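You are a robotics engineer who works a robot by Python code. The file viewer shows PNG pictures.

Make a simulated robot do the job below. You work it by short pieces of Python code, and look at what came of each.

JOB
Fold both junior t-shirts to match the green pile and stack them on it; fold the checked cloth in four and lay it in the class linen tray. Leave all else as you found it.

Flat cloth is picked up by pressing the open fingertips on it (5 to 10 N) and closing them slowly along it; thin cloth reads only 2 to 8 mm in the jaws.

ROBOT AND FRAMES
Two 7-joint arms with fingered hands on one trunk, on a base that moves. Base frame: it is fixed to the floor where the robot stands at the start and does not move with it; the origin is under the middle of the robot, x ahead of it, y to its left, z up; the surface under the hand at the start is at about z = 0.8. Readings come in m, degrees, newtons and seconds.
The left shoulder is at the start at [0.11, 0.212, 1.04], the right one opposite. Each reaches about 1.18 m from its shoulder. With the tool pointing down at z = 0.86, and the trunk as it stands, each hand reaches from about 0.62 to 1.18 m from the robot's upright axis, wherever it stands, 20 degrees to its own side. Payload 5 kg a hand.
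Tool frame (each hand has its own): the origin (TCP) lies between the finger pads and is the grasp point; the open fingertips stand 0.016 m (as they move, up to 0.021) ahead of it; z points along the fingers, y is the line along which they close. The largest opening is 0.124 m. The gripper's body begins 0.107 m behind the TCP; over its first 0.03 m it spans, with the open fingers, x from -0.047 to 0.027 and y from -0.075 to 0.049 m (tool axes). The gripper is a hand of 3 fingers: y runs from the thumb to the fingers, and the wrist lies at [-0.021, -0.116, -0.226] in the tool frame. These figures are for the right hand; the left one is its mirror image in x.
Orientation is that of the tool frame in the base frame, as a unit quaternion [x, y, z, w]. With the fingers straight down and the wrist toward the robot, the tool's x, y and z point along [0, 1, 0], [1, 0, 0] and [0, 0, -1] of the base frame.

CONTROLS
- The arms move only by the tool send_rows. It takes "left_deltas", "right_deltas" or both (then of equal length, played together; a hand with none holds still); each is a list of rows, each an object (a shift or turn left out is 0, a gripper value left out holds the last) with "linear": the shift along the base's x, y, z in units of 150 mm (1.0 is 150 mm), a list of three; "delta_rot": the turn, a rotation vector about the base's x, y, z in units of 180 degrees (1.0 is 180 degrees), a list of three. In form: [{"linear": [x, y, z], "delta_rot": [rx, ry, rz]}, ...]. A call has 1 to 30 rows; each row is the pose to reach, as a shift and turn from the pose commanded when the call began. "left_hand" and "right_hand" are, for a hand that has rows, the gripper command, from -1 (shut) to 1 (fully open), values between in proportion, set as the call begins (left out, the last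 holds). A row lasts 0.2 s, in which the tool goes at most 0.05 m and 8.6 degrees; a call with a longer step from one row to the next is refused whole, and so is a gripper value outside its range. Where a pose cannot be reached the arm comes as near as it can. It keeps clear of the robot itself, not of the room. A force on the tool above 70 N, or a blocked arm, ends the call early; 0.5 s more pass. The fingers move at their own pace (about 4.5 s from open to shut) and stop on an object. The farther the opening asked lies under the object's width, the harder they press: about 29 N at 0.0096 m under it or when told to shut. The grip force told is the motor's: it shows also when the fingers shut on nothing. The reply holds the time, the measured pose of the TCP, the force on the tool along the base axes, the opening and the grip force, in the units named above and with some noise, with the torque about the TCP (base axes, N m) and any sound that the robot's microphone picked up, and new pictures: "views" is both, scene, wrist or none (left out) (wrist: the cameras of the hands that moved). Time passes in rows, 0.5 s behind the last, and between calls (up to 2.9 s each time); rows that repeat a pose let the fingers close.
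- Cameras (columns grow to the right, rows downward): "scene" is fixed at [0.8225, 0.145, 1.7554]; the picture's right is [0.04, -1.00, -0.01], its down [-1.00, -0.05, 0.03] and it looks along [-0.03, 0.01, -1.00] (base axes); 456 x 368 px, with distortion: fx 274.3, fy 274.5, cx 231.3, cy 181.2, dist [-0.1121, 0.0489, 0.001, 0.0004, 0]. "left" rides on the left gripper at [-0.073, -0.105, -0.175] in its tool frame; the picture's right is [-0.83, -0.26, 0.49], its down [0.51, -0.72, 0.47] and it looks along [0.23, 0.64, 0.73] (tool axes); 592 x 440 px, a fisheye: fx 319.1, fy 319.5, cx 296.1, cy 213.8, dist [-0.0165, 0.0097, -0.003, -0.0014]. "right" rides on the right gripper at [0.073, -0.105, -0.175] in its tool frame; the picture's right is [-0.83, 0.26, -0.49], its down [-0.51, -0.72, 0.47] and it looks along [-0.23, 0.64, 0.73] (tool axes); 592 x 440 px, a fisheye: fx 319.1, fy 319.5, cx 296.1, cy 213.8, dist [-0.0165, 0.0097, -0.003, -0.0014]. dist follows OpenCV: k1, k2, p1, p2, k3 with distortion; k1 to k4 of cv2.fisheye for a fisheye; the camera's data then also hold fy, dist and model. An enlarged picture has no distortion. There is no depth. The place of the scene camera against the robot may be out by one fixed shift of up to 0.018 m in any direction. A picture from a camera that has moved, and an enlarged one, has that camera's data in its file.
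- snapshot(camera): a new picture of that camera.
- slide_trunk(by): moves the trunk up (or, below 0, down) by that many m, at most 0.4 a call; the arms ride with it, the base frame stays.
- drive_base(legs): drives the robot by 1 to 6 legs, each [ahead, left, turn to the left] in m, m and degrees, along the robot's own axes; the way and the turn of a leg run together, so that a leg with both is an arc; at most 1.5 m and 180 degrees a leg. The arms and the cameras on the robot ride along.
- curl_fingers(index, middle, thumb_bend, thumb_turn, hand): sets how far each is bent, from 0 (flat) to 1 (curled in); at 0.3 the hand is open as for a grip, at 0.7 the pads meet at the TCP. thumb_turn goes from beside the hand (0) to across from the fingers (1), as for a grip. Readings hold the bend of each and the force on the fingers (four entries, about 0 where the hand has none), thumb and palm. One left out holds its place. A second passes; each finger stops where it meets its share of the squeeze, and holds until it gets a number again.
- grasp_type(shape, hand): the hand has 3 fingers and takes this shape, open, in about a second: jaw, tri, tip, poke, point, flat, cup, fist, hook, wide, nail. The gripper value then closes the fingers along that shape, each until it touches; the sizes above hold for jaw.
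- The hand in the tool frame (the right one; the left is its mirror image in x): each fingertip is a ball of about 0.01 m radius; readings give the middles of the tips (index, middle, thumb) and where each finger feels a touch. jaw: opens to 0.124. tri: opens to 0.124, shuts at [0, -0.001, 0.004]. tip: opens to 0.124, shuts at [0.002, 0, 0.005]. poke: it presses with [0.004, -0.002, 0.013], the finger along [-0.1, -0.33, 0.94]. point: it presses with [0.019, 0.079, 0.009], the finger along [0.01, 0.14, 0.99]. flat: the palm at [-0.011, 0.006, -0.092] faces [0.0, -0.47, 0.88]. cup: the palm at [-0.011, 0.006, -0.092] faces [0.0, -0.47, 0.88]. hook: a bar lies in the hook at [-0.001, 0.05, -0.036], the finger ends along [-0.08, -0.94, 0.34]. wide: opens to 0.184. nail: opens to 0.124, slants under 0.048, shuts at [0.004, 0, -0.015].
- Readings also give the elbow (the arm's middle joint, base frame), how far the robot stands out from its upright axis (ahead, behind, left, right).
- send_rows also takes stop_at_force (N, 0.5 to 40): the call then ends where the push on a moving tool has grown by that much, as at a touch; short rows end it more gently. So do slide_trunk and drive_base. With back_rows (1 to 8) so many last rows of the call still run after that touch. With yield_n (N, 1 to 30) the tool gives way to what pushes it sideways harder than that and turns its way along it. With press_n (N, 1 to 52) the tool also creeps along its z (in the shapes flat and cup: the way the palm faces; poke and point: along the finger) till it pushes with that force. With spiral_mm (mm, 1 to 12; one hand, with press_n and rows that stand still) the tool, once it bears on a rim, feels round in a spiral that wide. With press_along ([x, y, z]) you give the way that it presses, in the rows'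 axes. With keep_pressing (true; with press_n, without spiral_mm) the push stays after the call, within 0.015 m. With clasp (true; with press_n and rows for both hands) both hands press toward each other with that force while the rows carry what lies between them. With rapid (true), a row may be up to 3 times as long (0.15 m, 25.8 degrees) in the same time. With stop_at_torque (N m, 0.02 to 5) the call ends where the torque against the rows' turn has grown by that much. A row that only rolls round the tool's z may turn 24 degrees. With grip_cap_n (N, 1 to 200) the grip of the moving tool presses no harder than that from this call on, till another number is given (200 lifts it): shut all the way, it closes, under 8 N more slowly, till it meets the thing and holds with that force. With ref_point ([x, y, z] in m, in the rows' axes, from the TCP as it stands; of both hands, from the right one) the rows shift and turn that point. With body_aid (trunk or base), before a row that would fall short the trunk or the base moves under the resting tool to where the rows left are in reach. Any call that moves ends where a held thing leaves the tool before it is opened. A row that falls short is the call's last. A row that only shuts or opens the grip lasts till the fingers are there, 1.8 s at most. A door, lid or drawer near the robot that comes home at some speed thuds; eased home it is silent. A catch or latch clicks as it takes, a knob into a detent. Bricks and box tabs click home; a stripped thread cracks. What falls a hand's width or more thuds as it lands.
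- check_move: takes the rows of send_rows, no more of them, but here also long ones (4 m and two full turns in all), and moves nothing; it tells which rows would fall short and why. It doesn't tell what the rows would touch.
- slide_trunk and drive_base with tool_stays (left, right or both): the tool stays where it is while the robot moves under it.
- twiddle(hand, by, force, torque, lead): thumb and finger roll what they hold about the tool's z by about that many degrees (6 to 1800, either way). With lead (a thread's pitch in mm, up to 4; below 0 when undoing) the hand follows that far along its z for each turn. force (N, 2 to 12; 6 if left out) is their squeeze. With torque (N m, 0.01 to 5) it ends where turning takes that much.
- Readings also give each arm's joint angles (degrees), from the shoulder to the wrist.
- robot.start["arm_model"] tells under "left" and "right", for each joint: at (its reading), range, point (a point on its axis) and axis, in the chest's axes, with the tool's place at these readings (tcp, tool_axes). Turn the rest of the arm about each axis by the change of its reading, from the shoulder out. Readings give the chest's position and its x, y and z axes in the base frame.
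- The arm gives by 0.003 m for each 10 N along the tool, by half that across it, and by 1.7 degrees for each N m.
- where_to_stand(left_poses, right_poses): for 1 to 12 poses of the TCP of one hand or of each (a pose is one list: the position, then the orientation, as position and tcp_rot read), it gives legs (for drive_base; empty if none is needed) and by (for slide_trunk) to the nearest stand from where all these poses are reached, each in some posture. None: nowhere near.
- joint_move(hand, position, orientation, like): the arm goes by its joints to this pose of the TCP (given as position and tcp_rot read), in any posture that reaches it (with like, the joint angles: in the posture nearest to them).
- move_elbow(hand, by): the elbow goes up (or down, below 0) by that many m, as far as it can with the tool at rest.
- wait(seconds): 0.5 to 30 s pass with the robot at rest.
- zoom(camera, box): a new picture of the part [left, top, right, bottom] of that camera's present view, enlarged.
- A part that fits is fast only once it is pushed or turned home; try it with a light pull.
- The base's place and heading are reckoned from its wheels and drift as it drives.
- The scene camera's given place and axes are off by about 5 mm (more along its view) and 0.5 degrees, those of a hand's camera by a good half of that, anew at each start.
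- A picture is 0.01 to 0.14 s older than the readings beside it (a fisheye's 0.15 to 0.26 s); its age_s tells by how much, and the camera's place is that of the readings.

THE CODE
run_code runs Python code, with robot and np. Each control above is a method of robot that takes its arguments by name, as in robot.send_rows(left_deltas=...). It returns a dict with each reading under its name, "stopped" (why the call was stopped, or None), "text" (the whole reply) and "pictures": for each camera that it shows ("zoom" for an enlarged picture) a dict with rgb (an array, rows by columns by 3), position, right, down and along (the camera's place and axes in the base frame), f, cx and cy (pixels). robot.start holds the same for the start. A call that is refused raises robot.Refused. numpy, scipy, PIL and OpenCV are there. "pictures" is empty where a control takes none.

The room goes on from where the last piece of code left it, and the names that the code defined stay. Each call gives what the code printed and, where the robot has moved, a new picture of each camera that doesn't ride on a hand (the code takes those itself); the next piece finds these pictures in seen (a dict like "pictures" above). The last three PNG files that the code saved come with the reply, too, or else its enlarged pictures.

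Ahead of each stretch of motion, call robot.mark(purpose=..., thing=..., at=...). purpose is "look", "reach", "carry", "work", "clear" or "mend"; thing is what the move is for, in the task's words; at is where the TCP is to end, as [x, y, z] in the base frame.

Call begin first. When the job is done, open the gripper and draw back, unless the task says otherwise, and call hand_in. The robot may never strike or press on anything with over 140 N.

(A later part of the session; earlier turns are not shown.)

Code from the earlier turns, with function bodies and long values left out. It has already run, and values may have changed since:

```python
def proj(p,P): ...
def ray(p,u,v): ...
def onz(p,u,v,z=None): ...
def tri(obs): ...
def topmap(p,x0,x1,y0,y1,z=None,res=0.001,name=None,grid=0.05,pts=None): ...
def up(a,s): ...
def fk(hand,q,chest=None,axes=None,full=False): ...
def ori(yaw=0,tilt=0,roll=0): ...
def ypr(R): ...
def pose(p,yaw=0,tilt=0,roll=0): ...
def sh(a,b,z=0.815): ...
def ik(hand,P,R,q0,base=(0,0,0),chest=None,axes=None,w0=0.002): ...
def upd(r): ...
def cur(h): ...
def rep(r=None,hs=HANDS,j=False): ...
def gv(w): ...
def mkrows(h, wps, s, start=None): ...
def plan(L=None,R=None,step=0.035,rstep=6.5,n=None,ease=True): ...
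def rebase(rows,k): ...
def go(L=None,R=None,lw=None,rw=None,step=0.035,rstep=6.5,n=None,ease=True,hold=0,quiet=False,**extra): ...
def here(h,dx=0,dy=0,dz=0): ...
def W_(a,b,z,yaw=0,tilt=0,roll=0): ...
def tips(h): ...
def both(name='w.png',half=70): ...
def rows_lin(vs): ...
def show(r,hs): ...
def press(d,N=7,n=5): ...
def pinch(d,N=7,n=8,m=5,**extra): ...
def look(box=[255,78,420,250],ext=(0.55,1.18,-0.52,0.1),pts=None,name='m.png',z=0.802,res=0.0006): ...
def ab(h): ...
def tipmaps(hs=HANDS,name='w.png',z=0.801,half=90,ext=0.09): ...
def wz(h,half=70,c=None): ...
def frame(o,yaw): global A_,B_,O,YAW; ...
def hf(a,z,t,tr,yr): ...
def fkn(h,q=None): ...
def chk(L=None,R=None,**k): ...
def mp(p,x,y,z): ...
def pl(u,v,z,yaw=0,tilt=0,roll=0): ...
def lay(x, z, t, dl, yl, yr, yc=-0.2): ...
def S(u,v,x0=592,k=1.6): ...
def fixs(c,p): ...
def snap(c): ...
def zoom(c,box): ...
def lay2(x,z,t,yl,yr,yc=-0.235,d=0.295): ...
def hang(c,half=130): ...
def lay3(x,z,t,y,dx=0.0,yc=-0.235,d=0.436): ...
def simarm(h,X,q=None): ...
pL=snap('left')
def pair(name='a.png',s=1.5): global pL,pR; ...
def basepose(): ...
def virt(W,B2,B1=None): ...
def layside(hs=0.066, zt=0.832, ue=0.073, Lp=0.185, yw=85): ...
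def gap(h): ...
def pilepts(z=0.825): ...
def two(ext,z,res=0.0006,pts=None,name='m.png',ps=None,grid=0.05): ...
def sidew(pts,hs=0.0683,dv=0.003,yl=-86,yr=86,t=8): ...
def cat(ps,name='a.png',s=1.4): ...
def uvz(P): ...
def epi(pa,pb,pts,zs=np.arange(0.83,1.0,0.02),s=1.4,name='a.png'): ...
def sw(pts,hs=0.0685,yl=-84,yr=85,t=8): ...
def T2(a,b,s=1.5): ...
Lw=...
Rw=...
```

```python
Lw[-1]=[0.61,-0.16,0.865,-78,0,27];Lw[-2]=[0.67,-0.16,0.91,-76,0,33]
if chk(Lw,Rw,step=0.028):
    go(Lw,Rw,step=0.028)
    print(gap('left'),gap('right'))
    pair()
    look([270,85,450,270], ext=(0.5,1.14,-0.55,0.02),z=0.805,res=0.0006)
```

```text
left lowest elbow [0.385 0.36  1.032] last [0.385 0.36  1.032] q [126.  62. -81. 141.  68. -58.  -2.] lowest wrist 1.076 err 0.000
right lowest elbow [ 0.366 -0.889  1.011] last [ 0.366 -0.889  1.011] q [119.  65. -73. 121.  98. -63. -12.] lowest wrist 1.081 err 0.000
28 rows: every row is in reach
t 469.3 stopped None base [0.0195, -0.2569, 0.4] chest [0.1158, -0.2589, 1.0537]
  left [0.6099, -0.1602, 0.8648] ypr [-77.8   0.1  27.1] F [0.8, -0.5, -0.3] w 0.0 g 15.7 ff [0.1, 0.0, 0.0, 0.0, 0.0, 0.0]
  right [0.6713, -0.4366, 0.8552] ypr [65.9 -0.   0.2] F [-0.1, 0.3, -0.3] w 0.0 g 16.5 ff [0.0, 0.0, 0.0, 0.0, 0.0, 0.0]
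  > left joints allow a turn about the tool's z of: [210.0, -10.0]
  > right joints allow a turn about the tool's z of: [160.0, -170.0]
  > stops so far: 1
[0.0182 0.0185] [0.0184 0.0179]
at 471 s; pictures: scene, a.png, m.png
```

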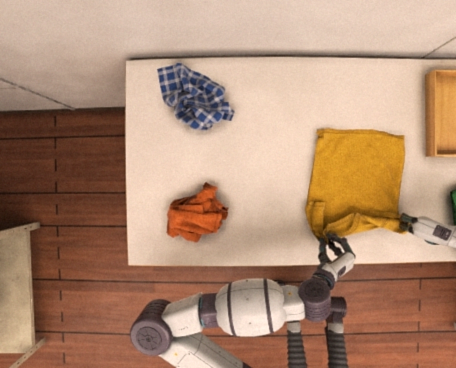

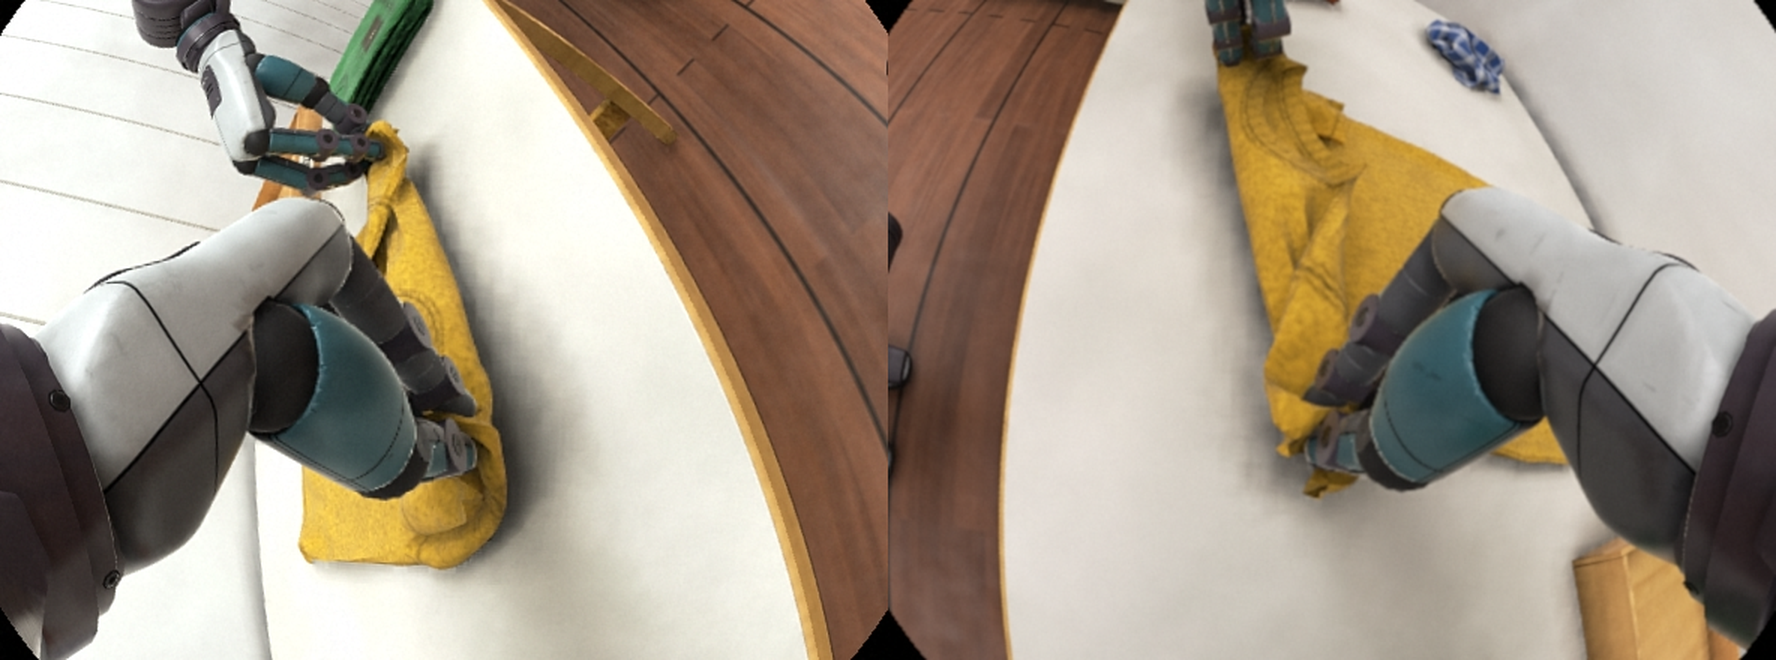

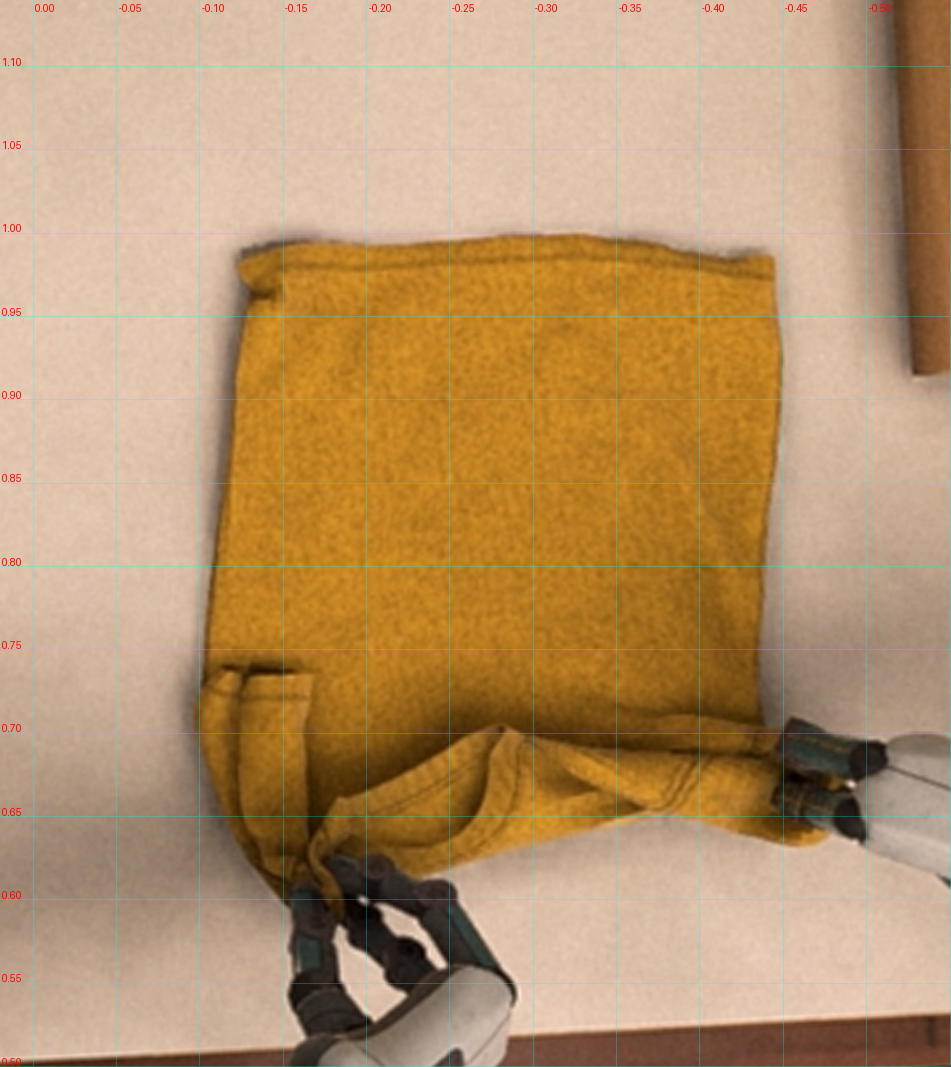

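```python
L1=[[0.603,-0.152,0.855,-80,0,20]];R1=[[0.672,-0.448,0.832,66,0,0]]
L2=[[0.595,-0.15,0.90,-82,0,14],[0.70,-0.235,0.915,-88,0,10],[0.748,-0.262,0.875,-90,0,10],[0.748,-0.262,0.83,-90,0,10]]
R2=[[0.675,-0.46,0.89,68,0,0],[0.83,-0.34,0.90,82,0,5],[0.87,-0.272,0.865,88,0,6],[0.87,-0.272,0.822,88,0,6]]
if chk(L1+L2,R1+R2):
    go(L1,R1,n=4,quiet=True)
    go([here('left',-0.005,0.006,0.012)],[here('right',0,-0.012,0.012)],lw=0.035,rw=0.04,n=6,quiet=True)
    go(L2[:3],R2[:3],lw=0.115,rw=0.115)
    pair()
    look([270,85,450,270], ext=(0.5,1.14,-0.55,0.02),z=0.805,res=0.0006)
```

```text
left lowest elbow [0.515 0.239 1.011] last [0.515 0.239 1.011] q [123.  41. -81. 107.  96. -59. -30.] lowest wrist 1.056 err 0.000
right lowest elbow [ 0.568 -0.663  0.983] last [ 0.568 -0.663  0.983] q [120.  28. -74.  73. 109. -76. -44.] lowest wrist 1.044 err 0.000
15 rows: every row is in reach
t 476.9 stopped None base [0.0195, -0.2569, 0.4] chest [0.1159, -0.2593, 1.0527]
  left [0.748, -0.262, 0.8746] ypr [-89.8  -0.2  10.1] F [0.2, 0.0, -0.5] w 0.1153 g 0.1 ff [0.0, 0.0, 0.0, 0.0, 0.0, 0.0]
  right [0.8697, -0.2724, 0.8654] ypr [87.8 -0.3  6.1] F [0.0, -0.3, 0.2] w 0.1149 g 0.1 ff [0.0, 0.0, 0.0, 0.0, 0.1, 0.1]
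  > left joints allow a turn about the tool's z of: [160.0, -180.0]
  > right joints allow a turn about the tool's z of: [80.0, -70.0]
  > stops so far: 1
at 477 s; pictures: scene, a.png, m.png
```

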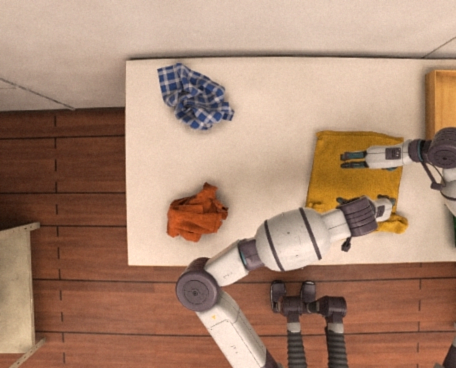

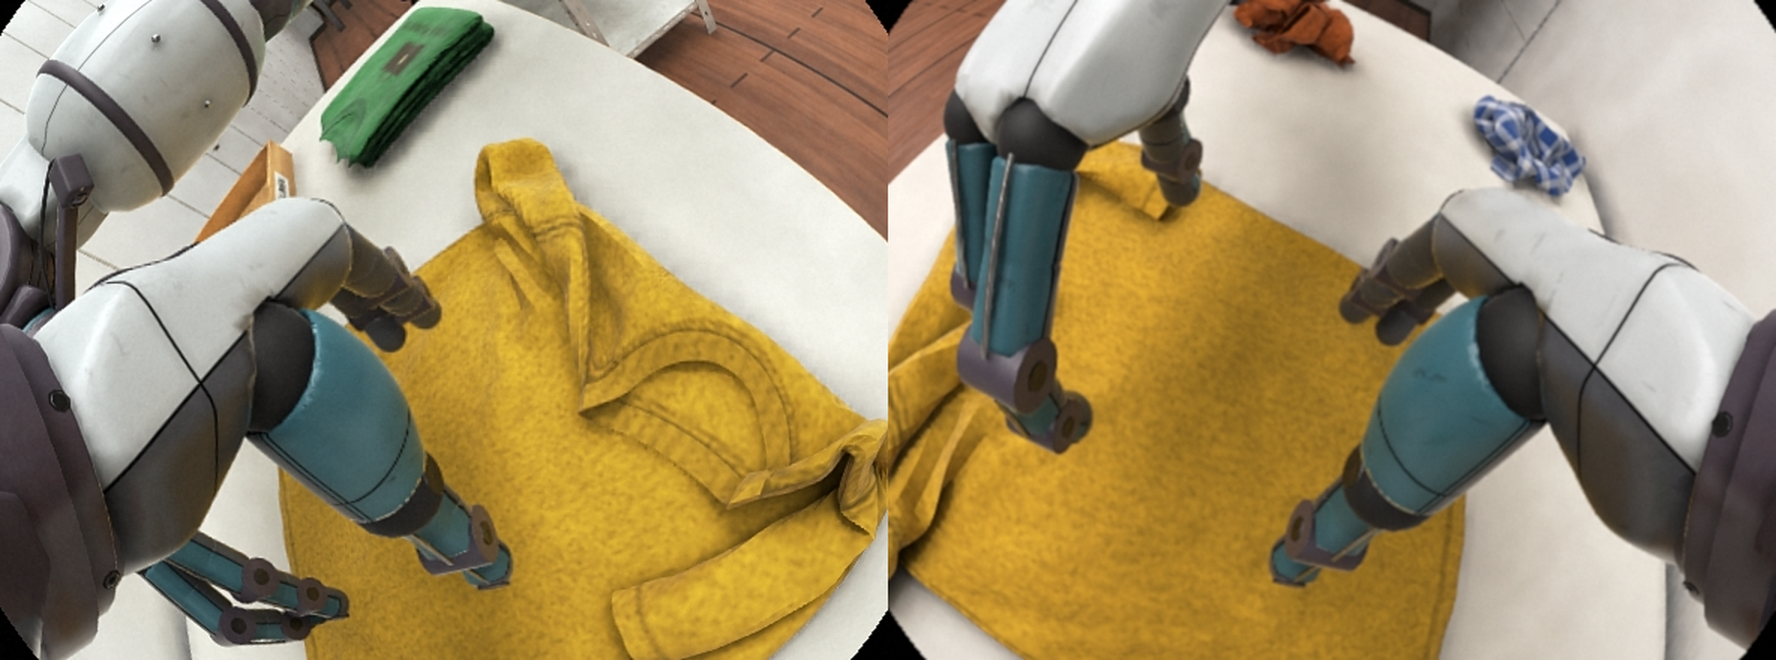

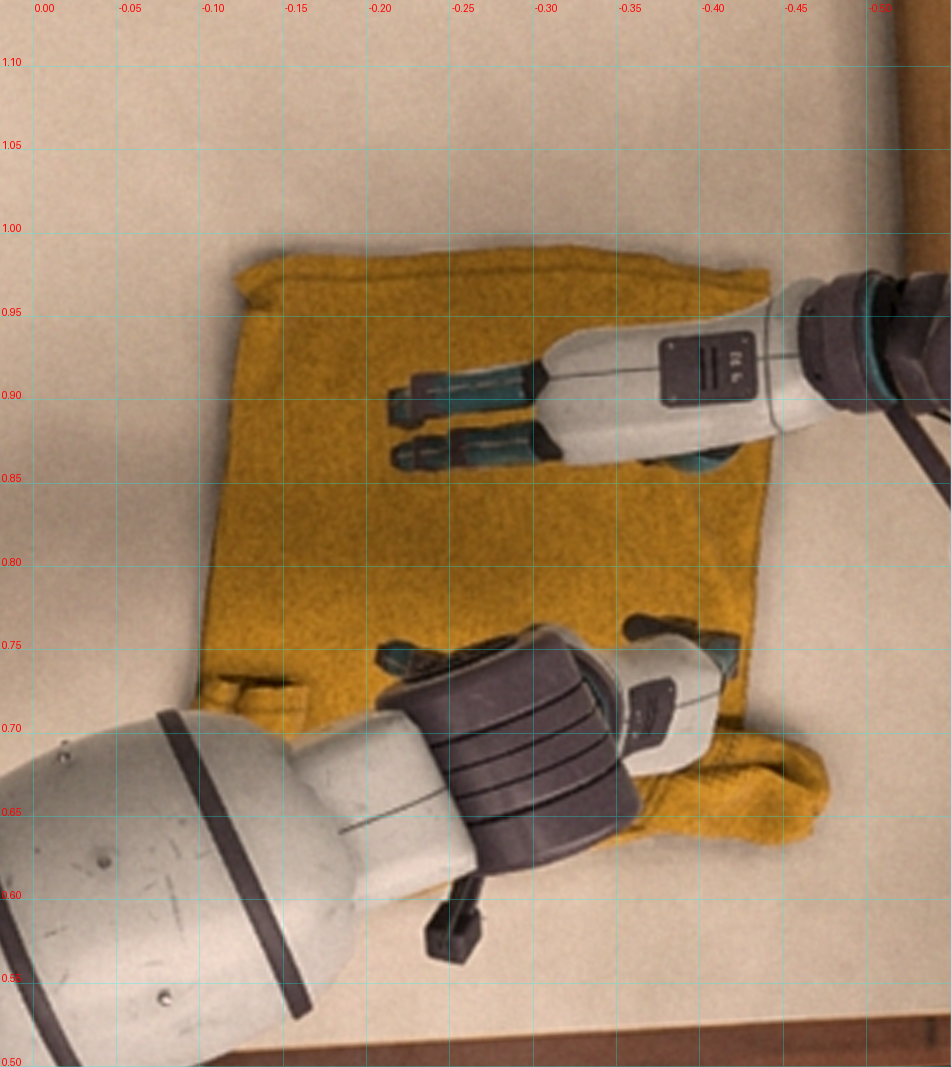

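```python
topmap(pL,0.55,0.80,-0.50,-0.08,z=0.812,res=0.0004,name='m.png',grid=0.02,pts=list(tips('left')))
```

```text
at 477 s; pictures: m.png
```

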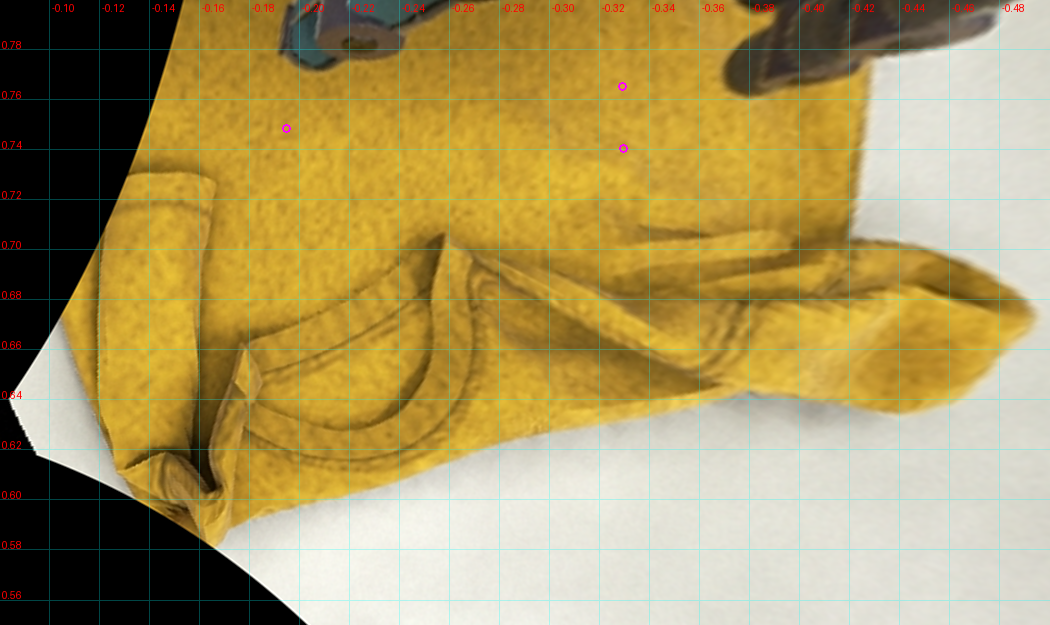

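```python
robot.mark(purpose='mend',thing='yellow junior t-shirt',at=[0.56,-0.28,0.82])
L1=[[0.738,-0.236,0.85,-77,0,8],[0.735,-0.235,0.8195,-76,0,6]];R1=[[0.86,-0.27,0.84,88,0,4],[0.86,-0.27,0.819,88,0,2]]
if chk(L1,R1):
    go(L1,R1,lw=0.09,step=0.02,quiet=True)
    press({'right':[0,0,0]},N=5,n=3)
    r=upd(robot.send_rows(right_deltas=rows_lin([[0.012*(i+1),0.002*(i+1),0] for i in range(5)]),press_n=5,keep_pressing=True));show(r,['left','right'])
    Lw=[[0.64,-0.258,0.8195,-76,0,0],[0.555,-0.275,0.8195,-78,0,-10],[0.54,-0.27,0.87,-78,0,-12]]
    if chk(Lw,None,step=0.02):
        go(Lw,None,step=0.02)
    pair()
    look([270,85,450,270], ext=(0.5,1.14,-0.55,0.02),z=0.805,res=0.0006)
```

```text
left lowest elbow [0.494 0.265 1.014] last [0.494 0.265 1.014] q [124.  45. -83. 111.  89. -57. -12.] lowest wrist 1.046 err 0.000
right lowest elbow [ 0.56  -0.681  0.983] last [ 0.56  -0.681  0.983] q [120.  30. -75.  79. 106. -72. -43.] lowest wrist 1.044 err 0.000
4 rows: every row is in reach
t 479.4 stopped None base [0.0195, -0.2569, 0.4] chest [0.1157, -0.259, 1.0536]
  right [0.86, -0.2698, 0.8132] ypr [88.2  0.3  2.1] F [-0.2, -0.2, 1.0] w 0.1149 g 0.0 ff [0.0, 0.0, 0.0, 0.1, 0.0, 0.0]
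  > stops so far: 1
t 481.0 stopped None base [0.0195, -0.2569, 0.4] chest [0.1152, -0.2591, 1.0538]
  left [0.734, -0.235, 0.8205] ypr [-76.4  -0.1   5.9] F [0.3, 0.3, 0.0] w 0.0884 g 0.1 ff [0.1, 0.0, 0.0, 0.0, 0.0, 0.1]
  right [0.9191, -0.2593, 0.8117] ypr [88.4  0.8  2.1] F [-1.7, 0.0, 6.0] w 0.1124 g 0.0 ff [0.0, 0.0, 0.0, 0.0, 0.1, 0.1]
  > stops so far: 1
left lowest elbow [0.481 0.279 1.006] last [0.477 0.284 1.028] q [125.  48. -80. 129. 102. -60.   5.] lowest wrist 1.038 err 0.000
15 rows: every row is in reach
t 485.5 stopped None base [0.0195, -0.2569, 0.4] chest [0.1157, -0.259, 1.0533]
  left [0.5418, -0.27, 0.8693] ypr [-77.9   0.2 -12. ] F [-0.1, 0.3, -0.3] w 0.0884 g 0.0 ff [0.0, 0.0, 0.1, 0.0, 0.0, 0.0]
  > left joints allow a turn about the tool's z of: [190.0, -170.0]
  > stops so far: 1
at 485 s; pictures: scene, a.png, m.png
```

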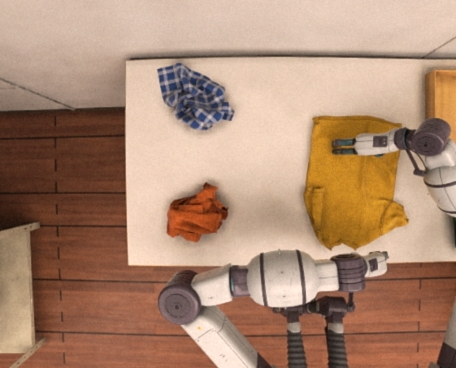

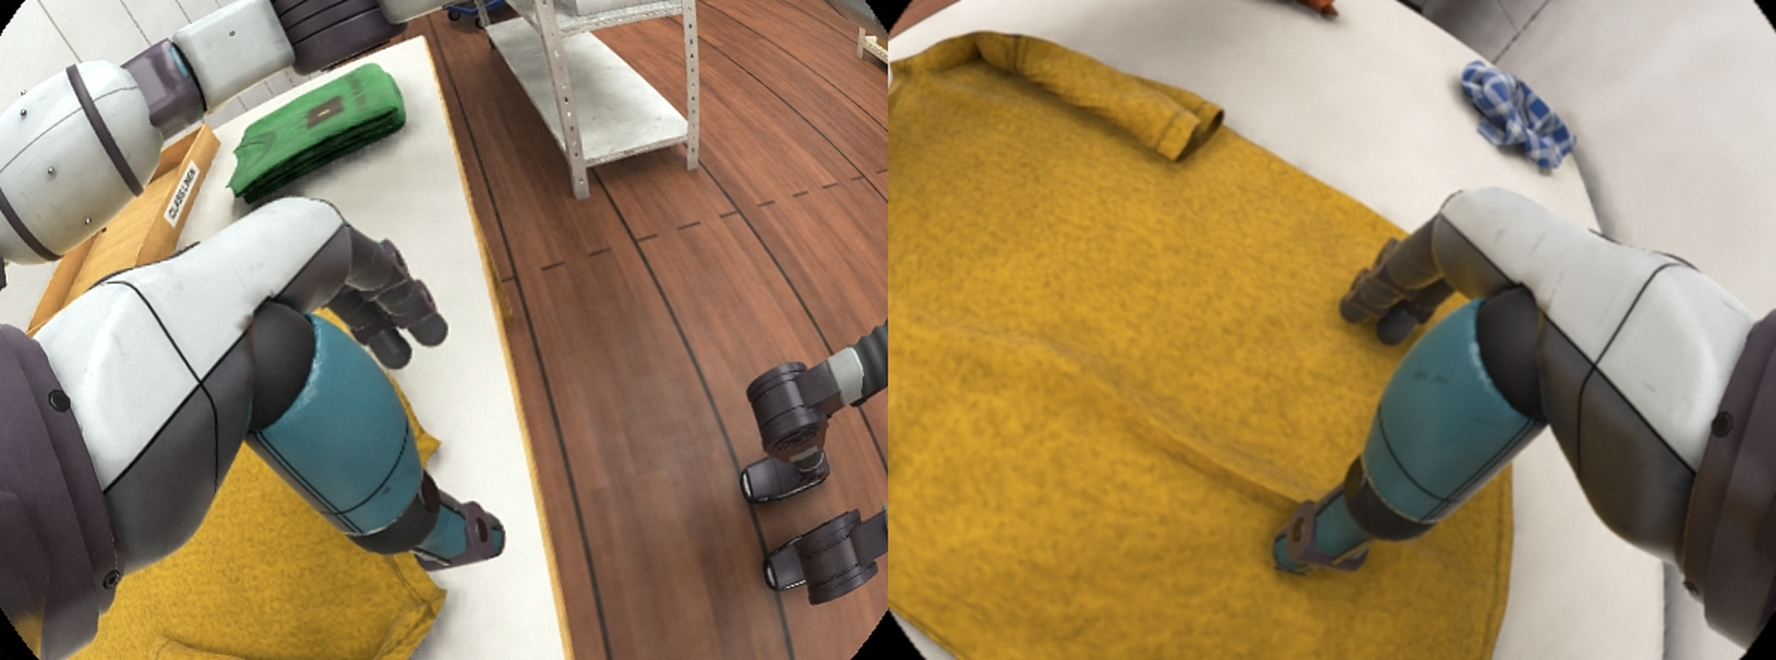

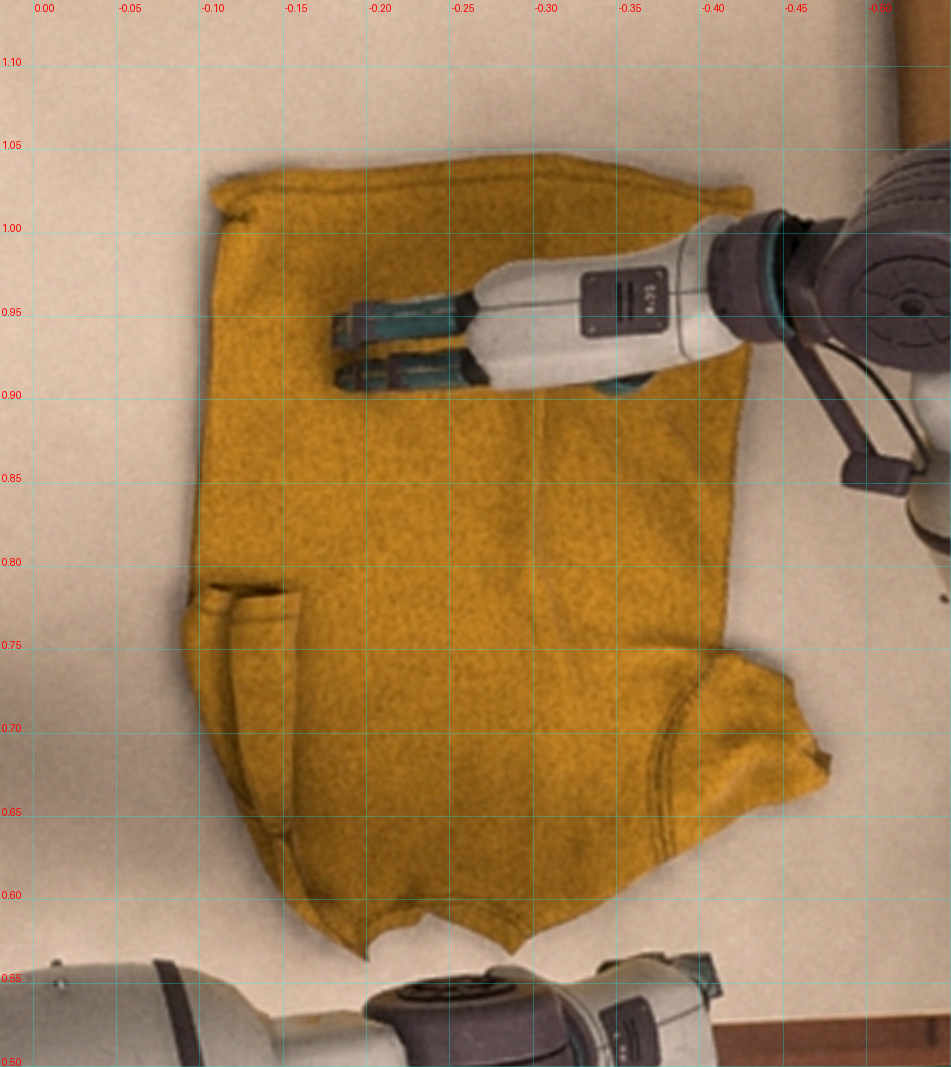

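```python
look([350,105,430,245], ext=(0.58,1.08,-0.52,-0.30),z=0.803,res=0.0005)
```

```text
at 485 s; pictures: m.png
```

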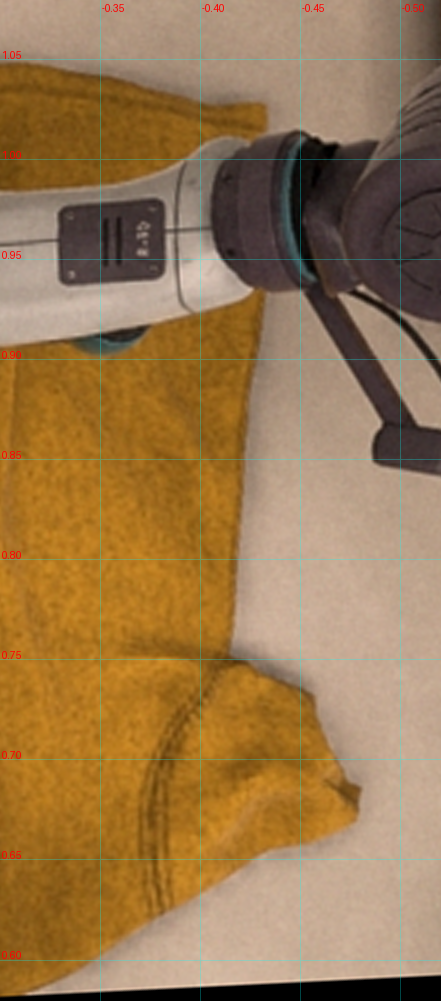

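```python
frame((0.575,-0.245),-3)
robot.mark(purpose='reach',thing='yellow junior t-shirt',at=list(sh(-0.207,0.125)))
L1=[[0.56,-0.30,0.885,-78,0,-10]];R1=[here('right',0.005,-0.005,0.045)]
L2=[W_(-0.19,0.11,0.885,-76,0,0),W_(-0.207,0.125,0.845,-75,0,0)]
R2=[W_(-0.14,0.425,0.875,84,0,-5),W_(-0.151,0.433,0.845,86,0,-5)]
if chk(L1+L2,R1+R2):
    go(L1,R1,lw=0.034,quiet=True)
    go(L2,R2,rw=0.03,n=12)
    pair();tipmaps(z=0.803)
```

```text
left lowest elbow [0.486 0.276 1.033] last [0.59  0.091 1.04 ] q [128.  21. -86. 103.  88. -57.   5.] lowest wrist 1.070 err 0.000
right lowest elbow [ 0.584 -0.624  0.991] last [ 0.569 -0.666  1.008] q [123.  28. -71.  52. 106. -77. -63.] lowest wrist 1.054 err 0.000
10 rows: every row is in reach
t 489.6 stopped None base [0.0195, -0.2569, 0.4] chest [0.1162, -0.2587, 1.052]
  left [0.6888, -0.4582, 0.8449] ypr [-78.2  -0.   -0.2] F [-0.1, 0.2, 0.1] w 0.0335 g 0.1 ff [0.0, 0.0, 0.0, 0.0, 0.0, 0.0]
  right [1.0001, -0.4185, 0.8454] ypr [82.9  0.1 -5. ] F [0.0, -0.1, -0.1] w 0.029 g 0.0 ff [0.0, 0.0, 0.0, 0.0, 0.0, 0.1]
  > left joints allow a turn about the tool's z of: [100.0, -110.0]
  > right joints allow a turn about the tool's z of: [200.0, -30.0]
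  > stops so far: 1
at 490 s; pictures: scene, a.png, w.png
```

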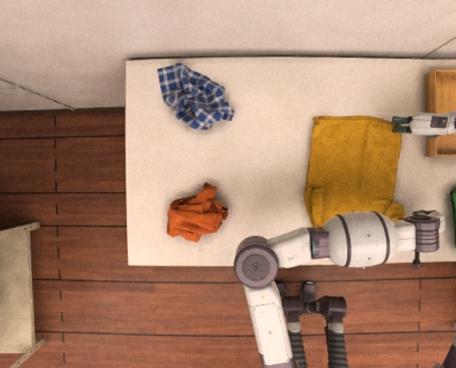

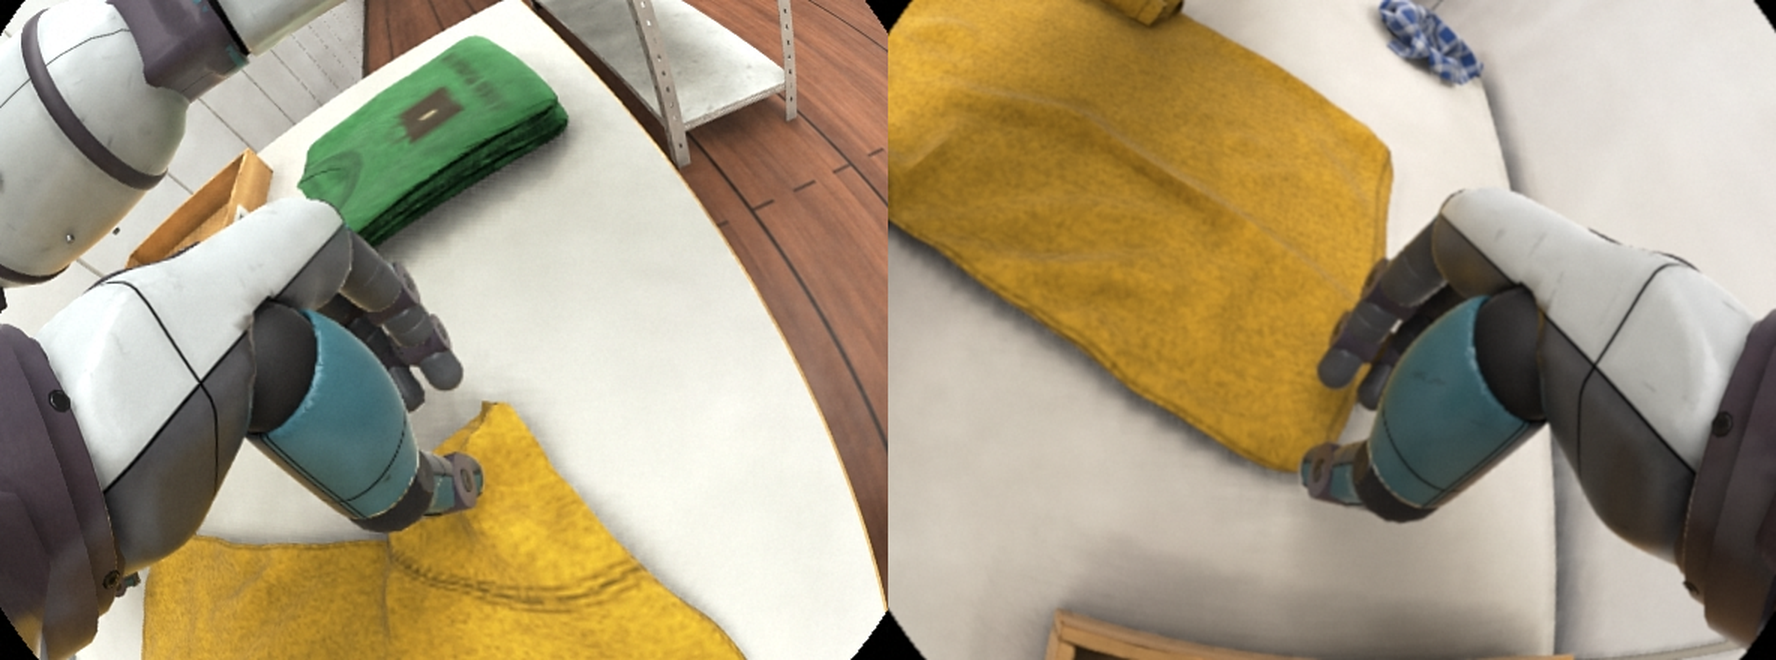

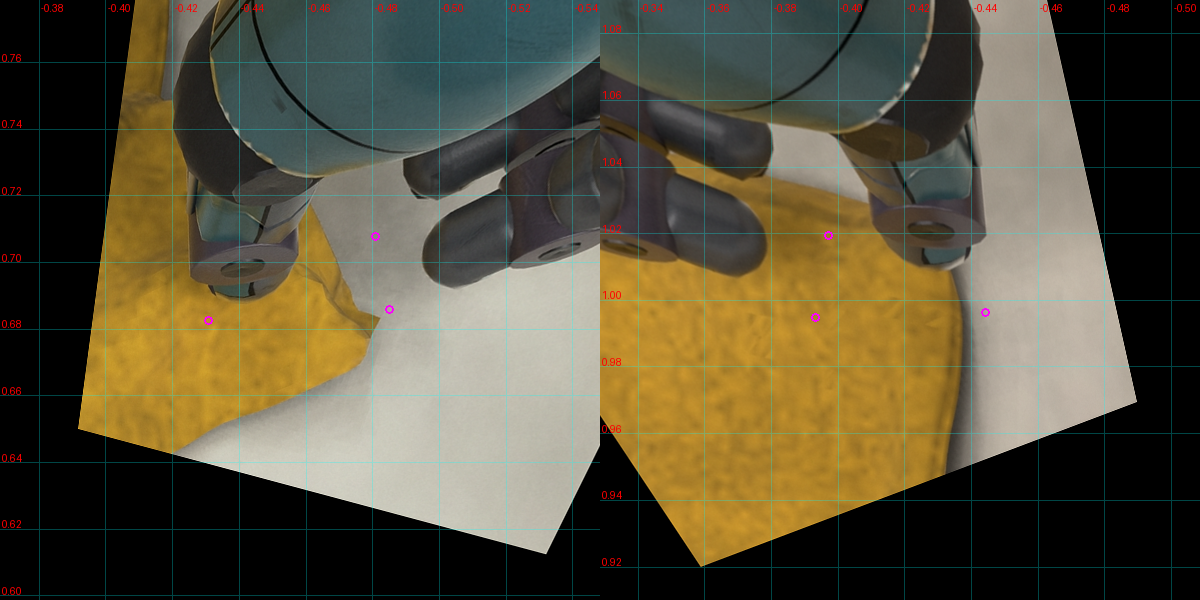

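```python
go([here('left',0,-0.002,-0.028)],[here('right',-0.004,-0.004,-0.028)],step=0.014,quiet=True)
press({'left':[0,0,0],'right':[0,0,0]},N=6,n=4)
yl=cur('left')[1].apply([0,1,0]);yr=cur('right')[1].apply([0,1,0])
pinch({'left':-0.014*yl*[1,1,0],'right':0.013*yr*[1,1,0]},N=6,grip_cap_n=16)
print(gap('left'),gap('right'),ab('left'),ab('right'))
both('w.png',90)
```

```text
t 491.6 stopped None base [0.0195, -0.2569, 0.4] chest [0.1151, -0.2586, 1.053]
  left [0.6891, -0.4595, 0.8136] ypr [-78.2  -0.2  -0.1] F [0.6, 0.3, 5.3] w 0.034 g 0.0 ff [0.0, 0.0, 0.0, 0.0, 0.1, 0.1]
  right [0.9961, -0.4224, 0.8135] ypr [82.9  0.3 -5.1] F [0.4, -0.1, 5.1] w 0.0299 g 0.1 ff [0.0, 0.0, 0.0, 0.0, 0.0, 0.0]
  > stops so far: 1
t 493.7 stopped None base [0.0195, -0.2569, 0.4] chest [0.1148, -0.2585, 1.0529]
  left [0.6862, -0.4471, 0.8145] ypr [-77.7   0.3  -0. ] F [0.0, -0.1, 6.0] w 0.0 g 15.8 ff [0.1, 0.1, 0.0, 0.1, 0.0, 0.0]
  right [0.998, -0.4082, 0.8136] ypr [82.9  0.4 -5.3] F [0.2, 0.5, 6.3] w 0.0 g 16.4 ff [0.0, 0.0, 0.0, 0.0, 0.0, 0.1]
  > stops so far: 1
[0.0171 0.0182] [0.0205 0.0171] [-0.19600327  0.1216247   0.8145    ] [-0.14083823  0.43096152  0.8136    ]
at 494 s; pictures: scene, w.png
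```

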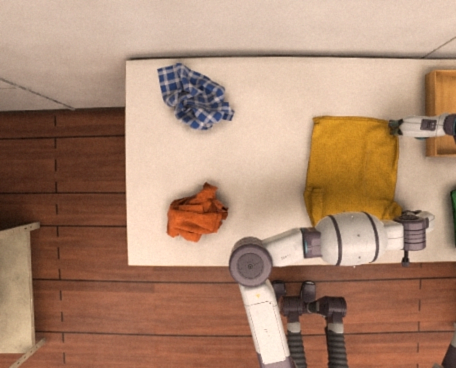

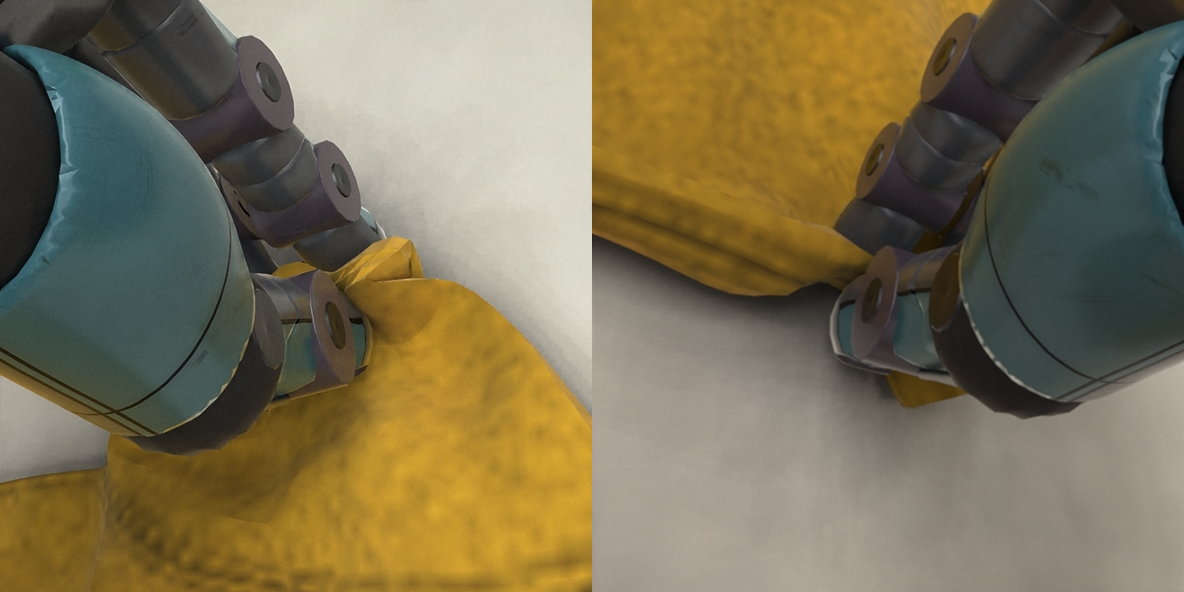

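```python
robot.mark(purpose='work',thing='yellow junior t-shirt',at=list(sh(-0.016,0.122,0.838)))
Lw=[W_(a,0.122,z,y,t,0) for a,z,y,t in [(-0.185,0.85,-76,0),(-0.145,0.885,-79,5),(-0.09,0.895,-82,12),(-0.043,0.872,-84,18),(-0.017,0.838,-85,22)]]
Rw=[W_(a,0.431,z,86,t,-5) for a,z,t in [(-0.137,0.83,0),(-0.12,0.846,-5),(-0.10,0.852,-12),(-0.083,0.846,-20),(-0.072,0.833,-26)]]
if chk(Lw,Rw,step=0.02):
    go(Lw,Rw,step=0.02)
    print(gap('left'),gap('right'))
    pair()
    look([270,85,450,270], ext=(0.5,1.14,-0.55,0.02),z=0.805,res=0.0006)
```

```text
left lowest elbow [0.462 0.285 0.938] last [0.462 0.285 0.938] q [109.  48. -70. 111. 112. -48. -38.] lowest wrist 1.004 err 0.000
right lowest elbow [ 0.567 -0.664  0.992] last [ 0.605 -0.542  1.053] q [129.  13. -85.  44.  92. -84. -52.] lowest wrist 1.043 err 0.000
15 rows: every row is in reach
t 497.8 stopped None base [0.0195, -0.2569, 0.4] chest [0.1157, -0.2592, 1.0536]
  left [0.6964, -0.2681, 0.8345] ypr [-88.1  21.9   0.1] F [0.3, 0.2, 0.1] w 0.0 g 16.0 ff [0.0, 0.1, 0.1, 0.0, 0.0, 0.1]
  right [1.0017, -0.342, 0.828] ypr [ 83.2 -26.4  -4.8] F [0.0, 0.5, -0.2] w 0.0 g 15.9 ff [0.0, 0.0, 0.0, 0.0, 0.0, 0.0]
  > left joints allow a turn about the tool's z of: [160.0, -180.0]
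  > right joints allow a turn about the tool's z of: [170.0, -20.0]
  > stops so far: 1
[0.0178 0.0176] [0.0179 0.0157]
at 498 s; pictures: scene, a.png, m.png
```

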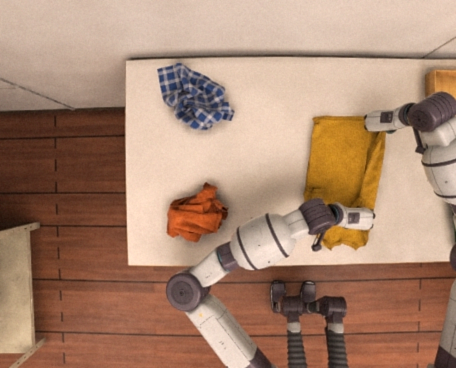

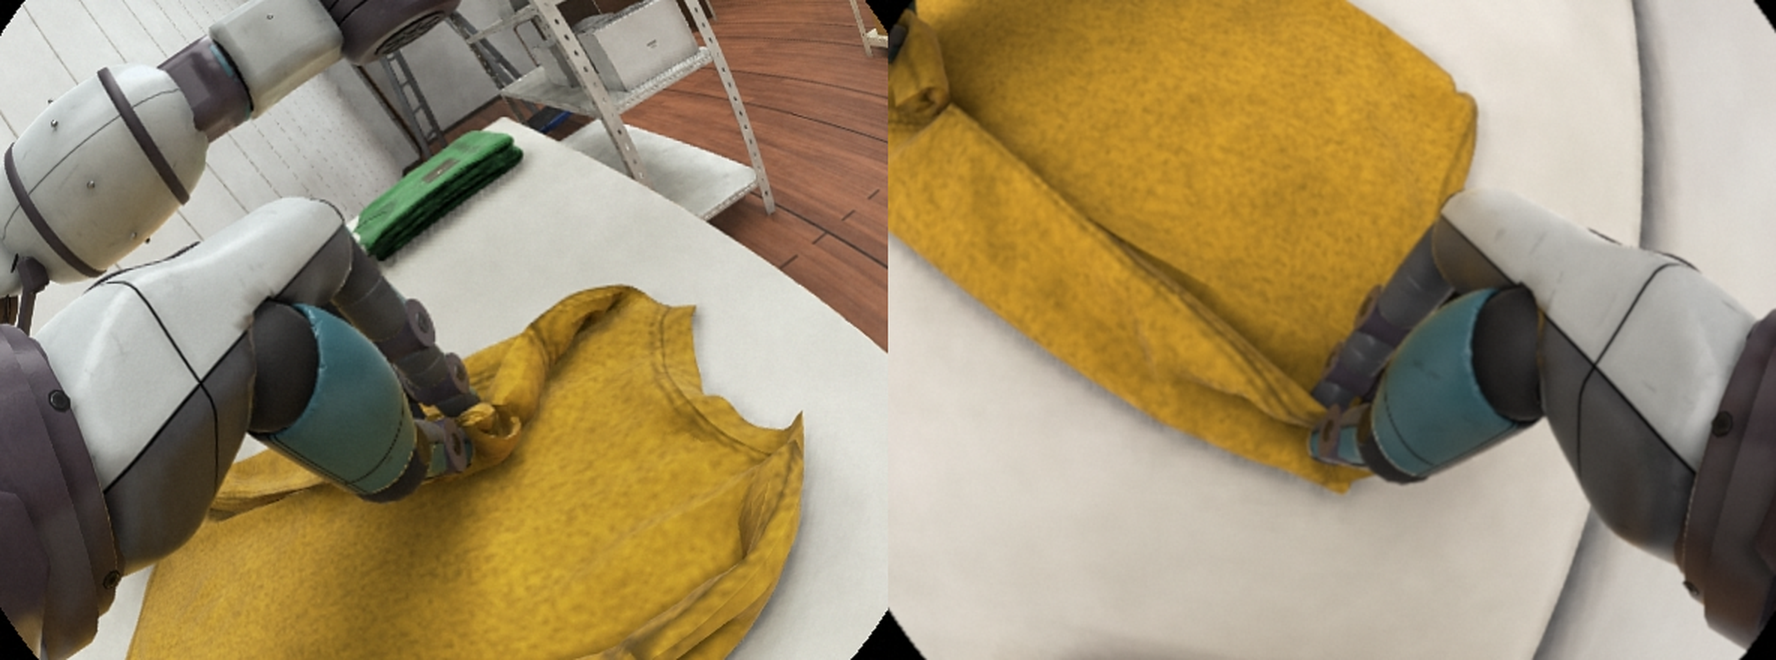

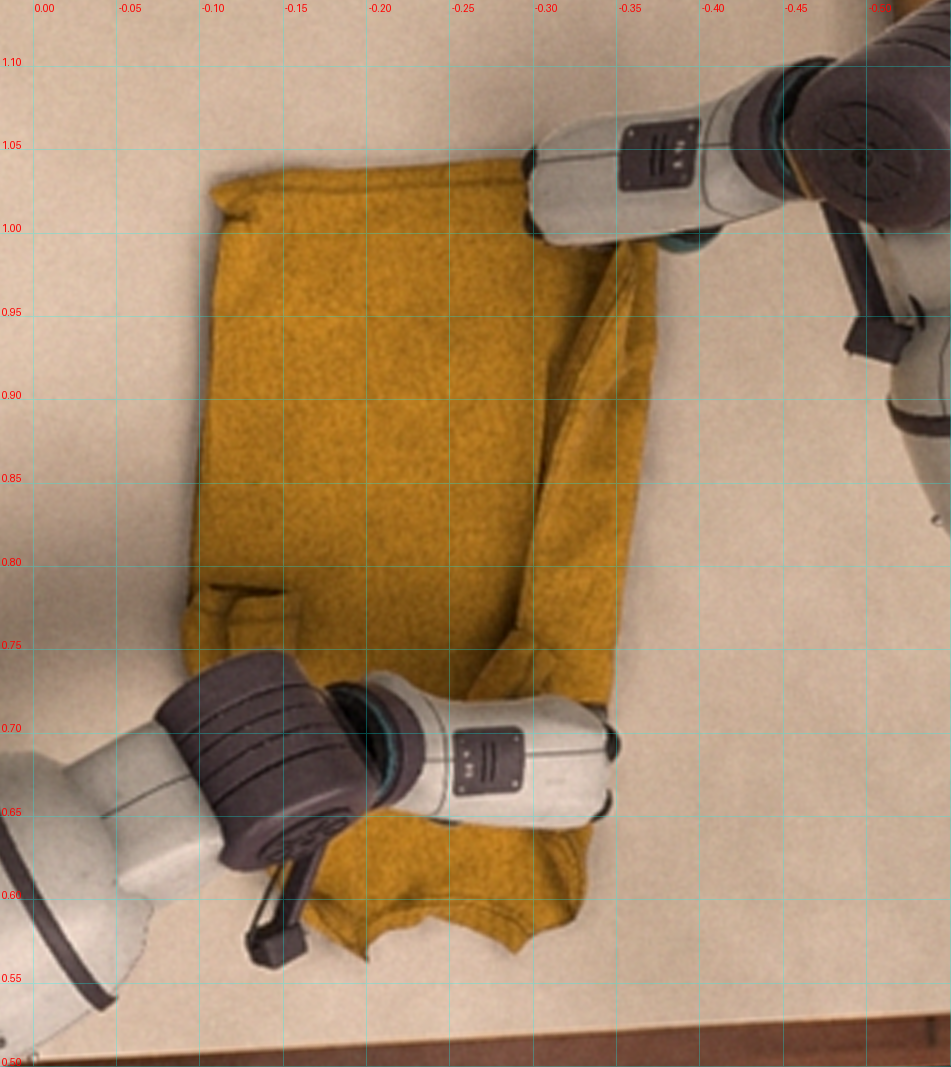

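```python
robot.mark(purpose='clear',thing='yellow junior t-shirt',at=list(sh(0.03,0.122,0.88)))
go([W_(-0.025,0.118,0.836,-85,20,0)],[W_(-0.058,0.431,0.831,86,-24,-5)],n=3,quiet=True)
L1=[W_(-0.018,0.118,0.837,-85,16,0),W_(0.005,0.118,0.84,-85,10,0),W_(0.03,0.118,0.845,-85,5,0),W_(0.04,0.12,0.89,-85,0,0)]
R1=[W_(-0.045,0.431,0.831,86,-16,-5),W_(-0.022,0.431,0.83,86,-5,-5),W_(0.002,0.431,0.831,86,2,-5),W_(0.01,0.43,0.88,86,0,-5)]
if chk(L1,R1):
    go(L1,R1,lw=0.03,rw=0.03,n=14)
    pair()
    look([270,85,450,270], ext=(0.5,1.14,-0.55,0.02),z=0.81,res=0.0006)
```

```text
left lowest elbow [0.473 0.277 0.948] last [0.487 0.274 1.023] q [124.  46. -75. 110. 107. -68. -26.] lowest wrist 1.013 err 0.000
right lowest elbow [ 0.597 -0.581  0.999] last [ 0.602 -0.568  1.03 ] q [126.  16. -72.  49. 103. -75. -55.] lowest wrist 1.053 err 0.000
7 rows: every row is in reach
t 502.2 stopped None base [0.0195, -0.2569, 0.4] chest [0.1161, -0.2588, 1.0526]
  left [0.6964, -0.2113, 0.8906] ypr [-87.7   0.3  -0. ] F [0.3, 0.0, -0.1] w 0.0316 g 0.0 ff [0.0, 0.1, 0.0, 0.1, 0.0, 0.0]
  right [1.0051, -0.2579, 0.8799] ypr [82.9  0.2 -5.2] F [0.0, 0.1, -0.2] w 0.0306 g 0.0 ff [0.0, 0.0, 0.1, 0.1, 0.0, 0.0]
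  > left joints allow a turn about the tool's z of: [150.0, -190.0]
  > right joints allow a turn about the tool's z of: [180.0, -20.0]
  > stops so far: 1
at 502 s; pictures: scene, a.png, m.png
```

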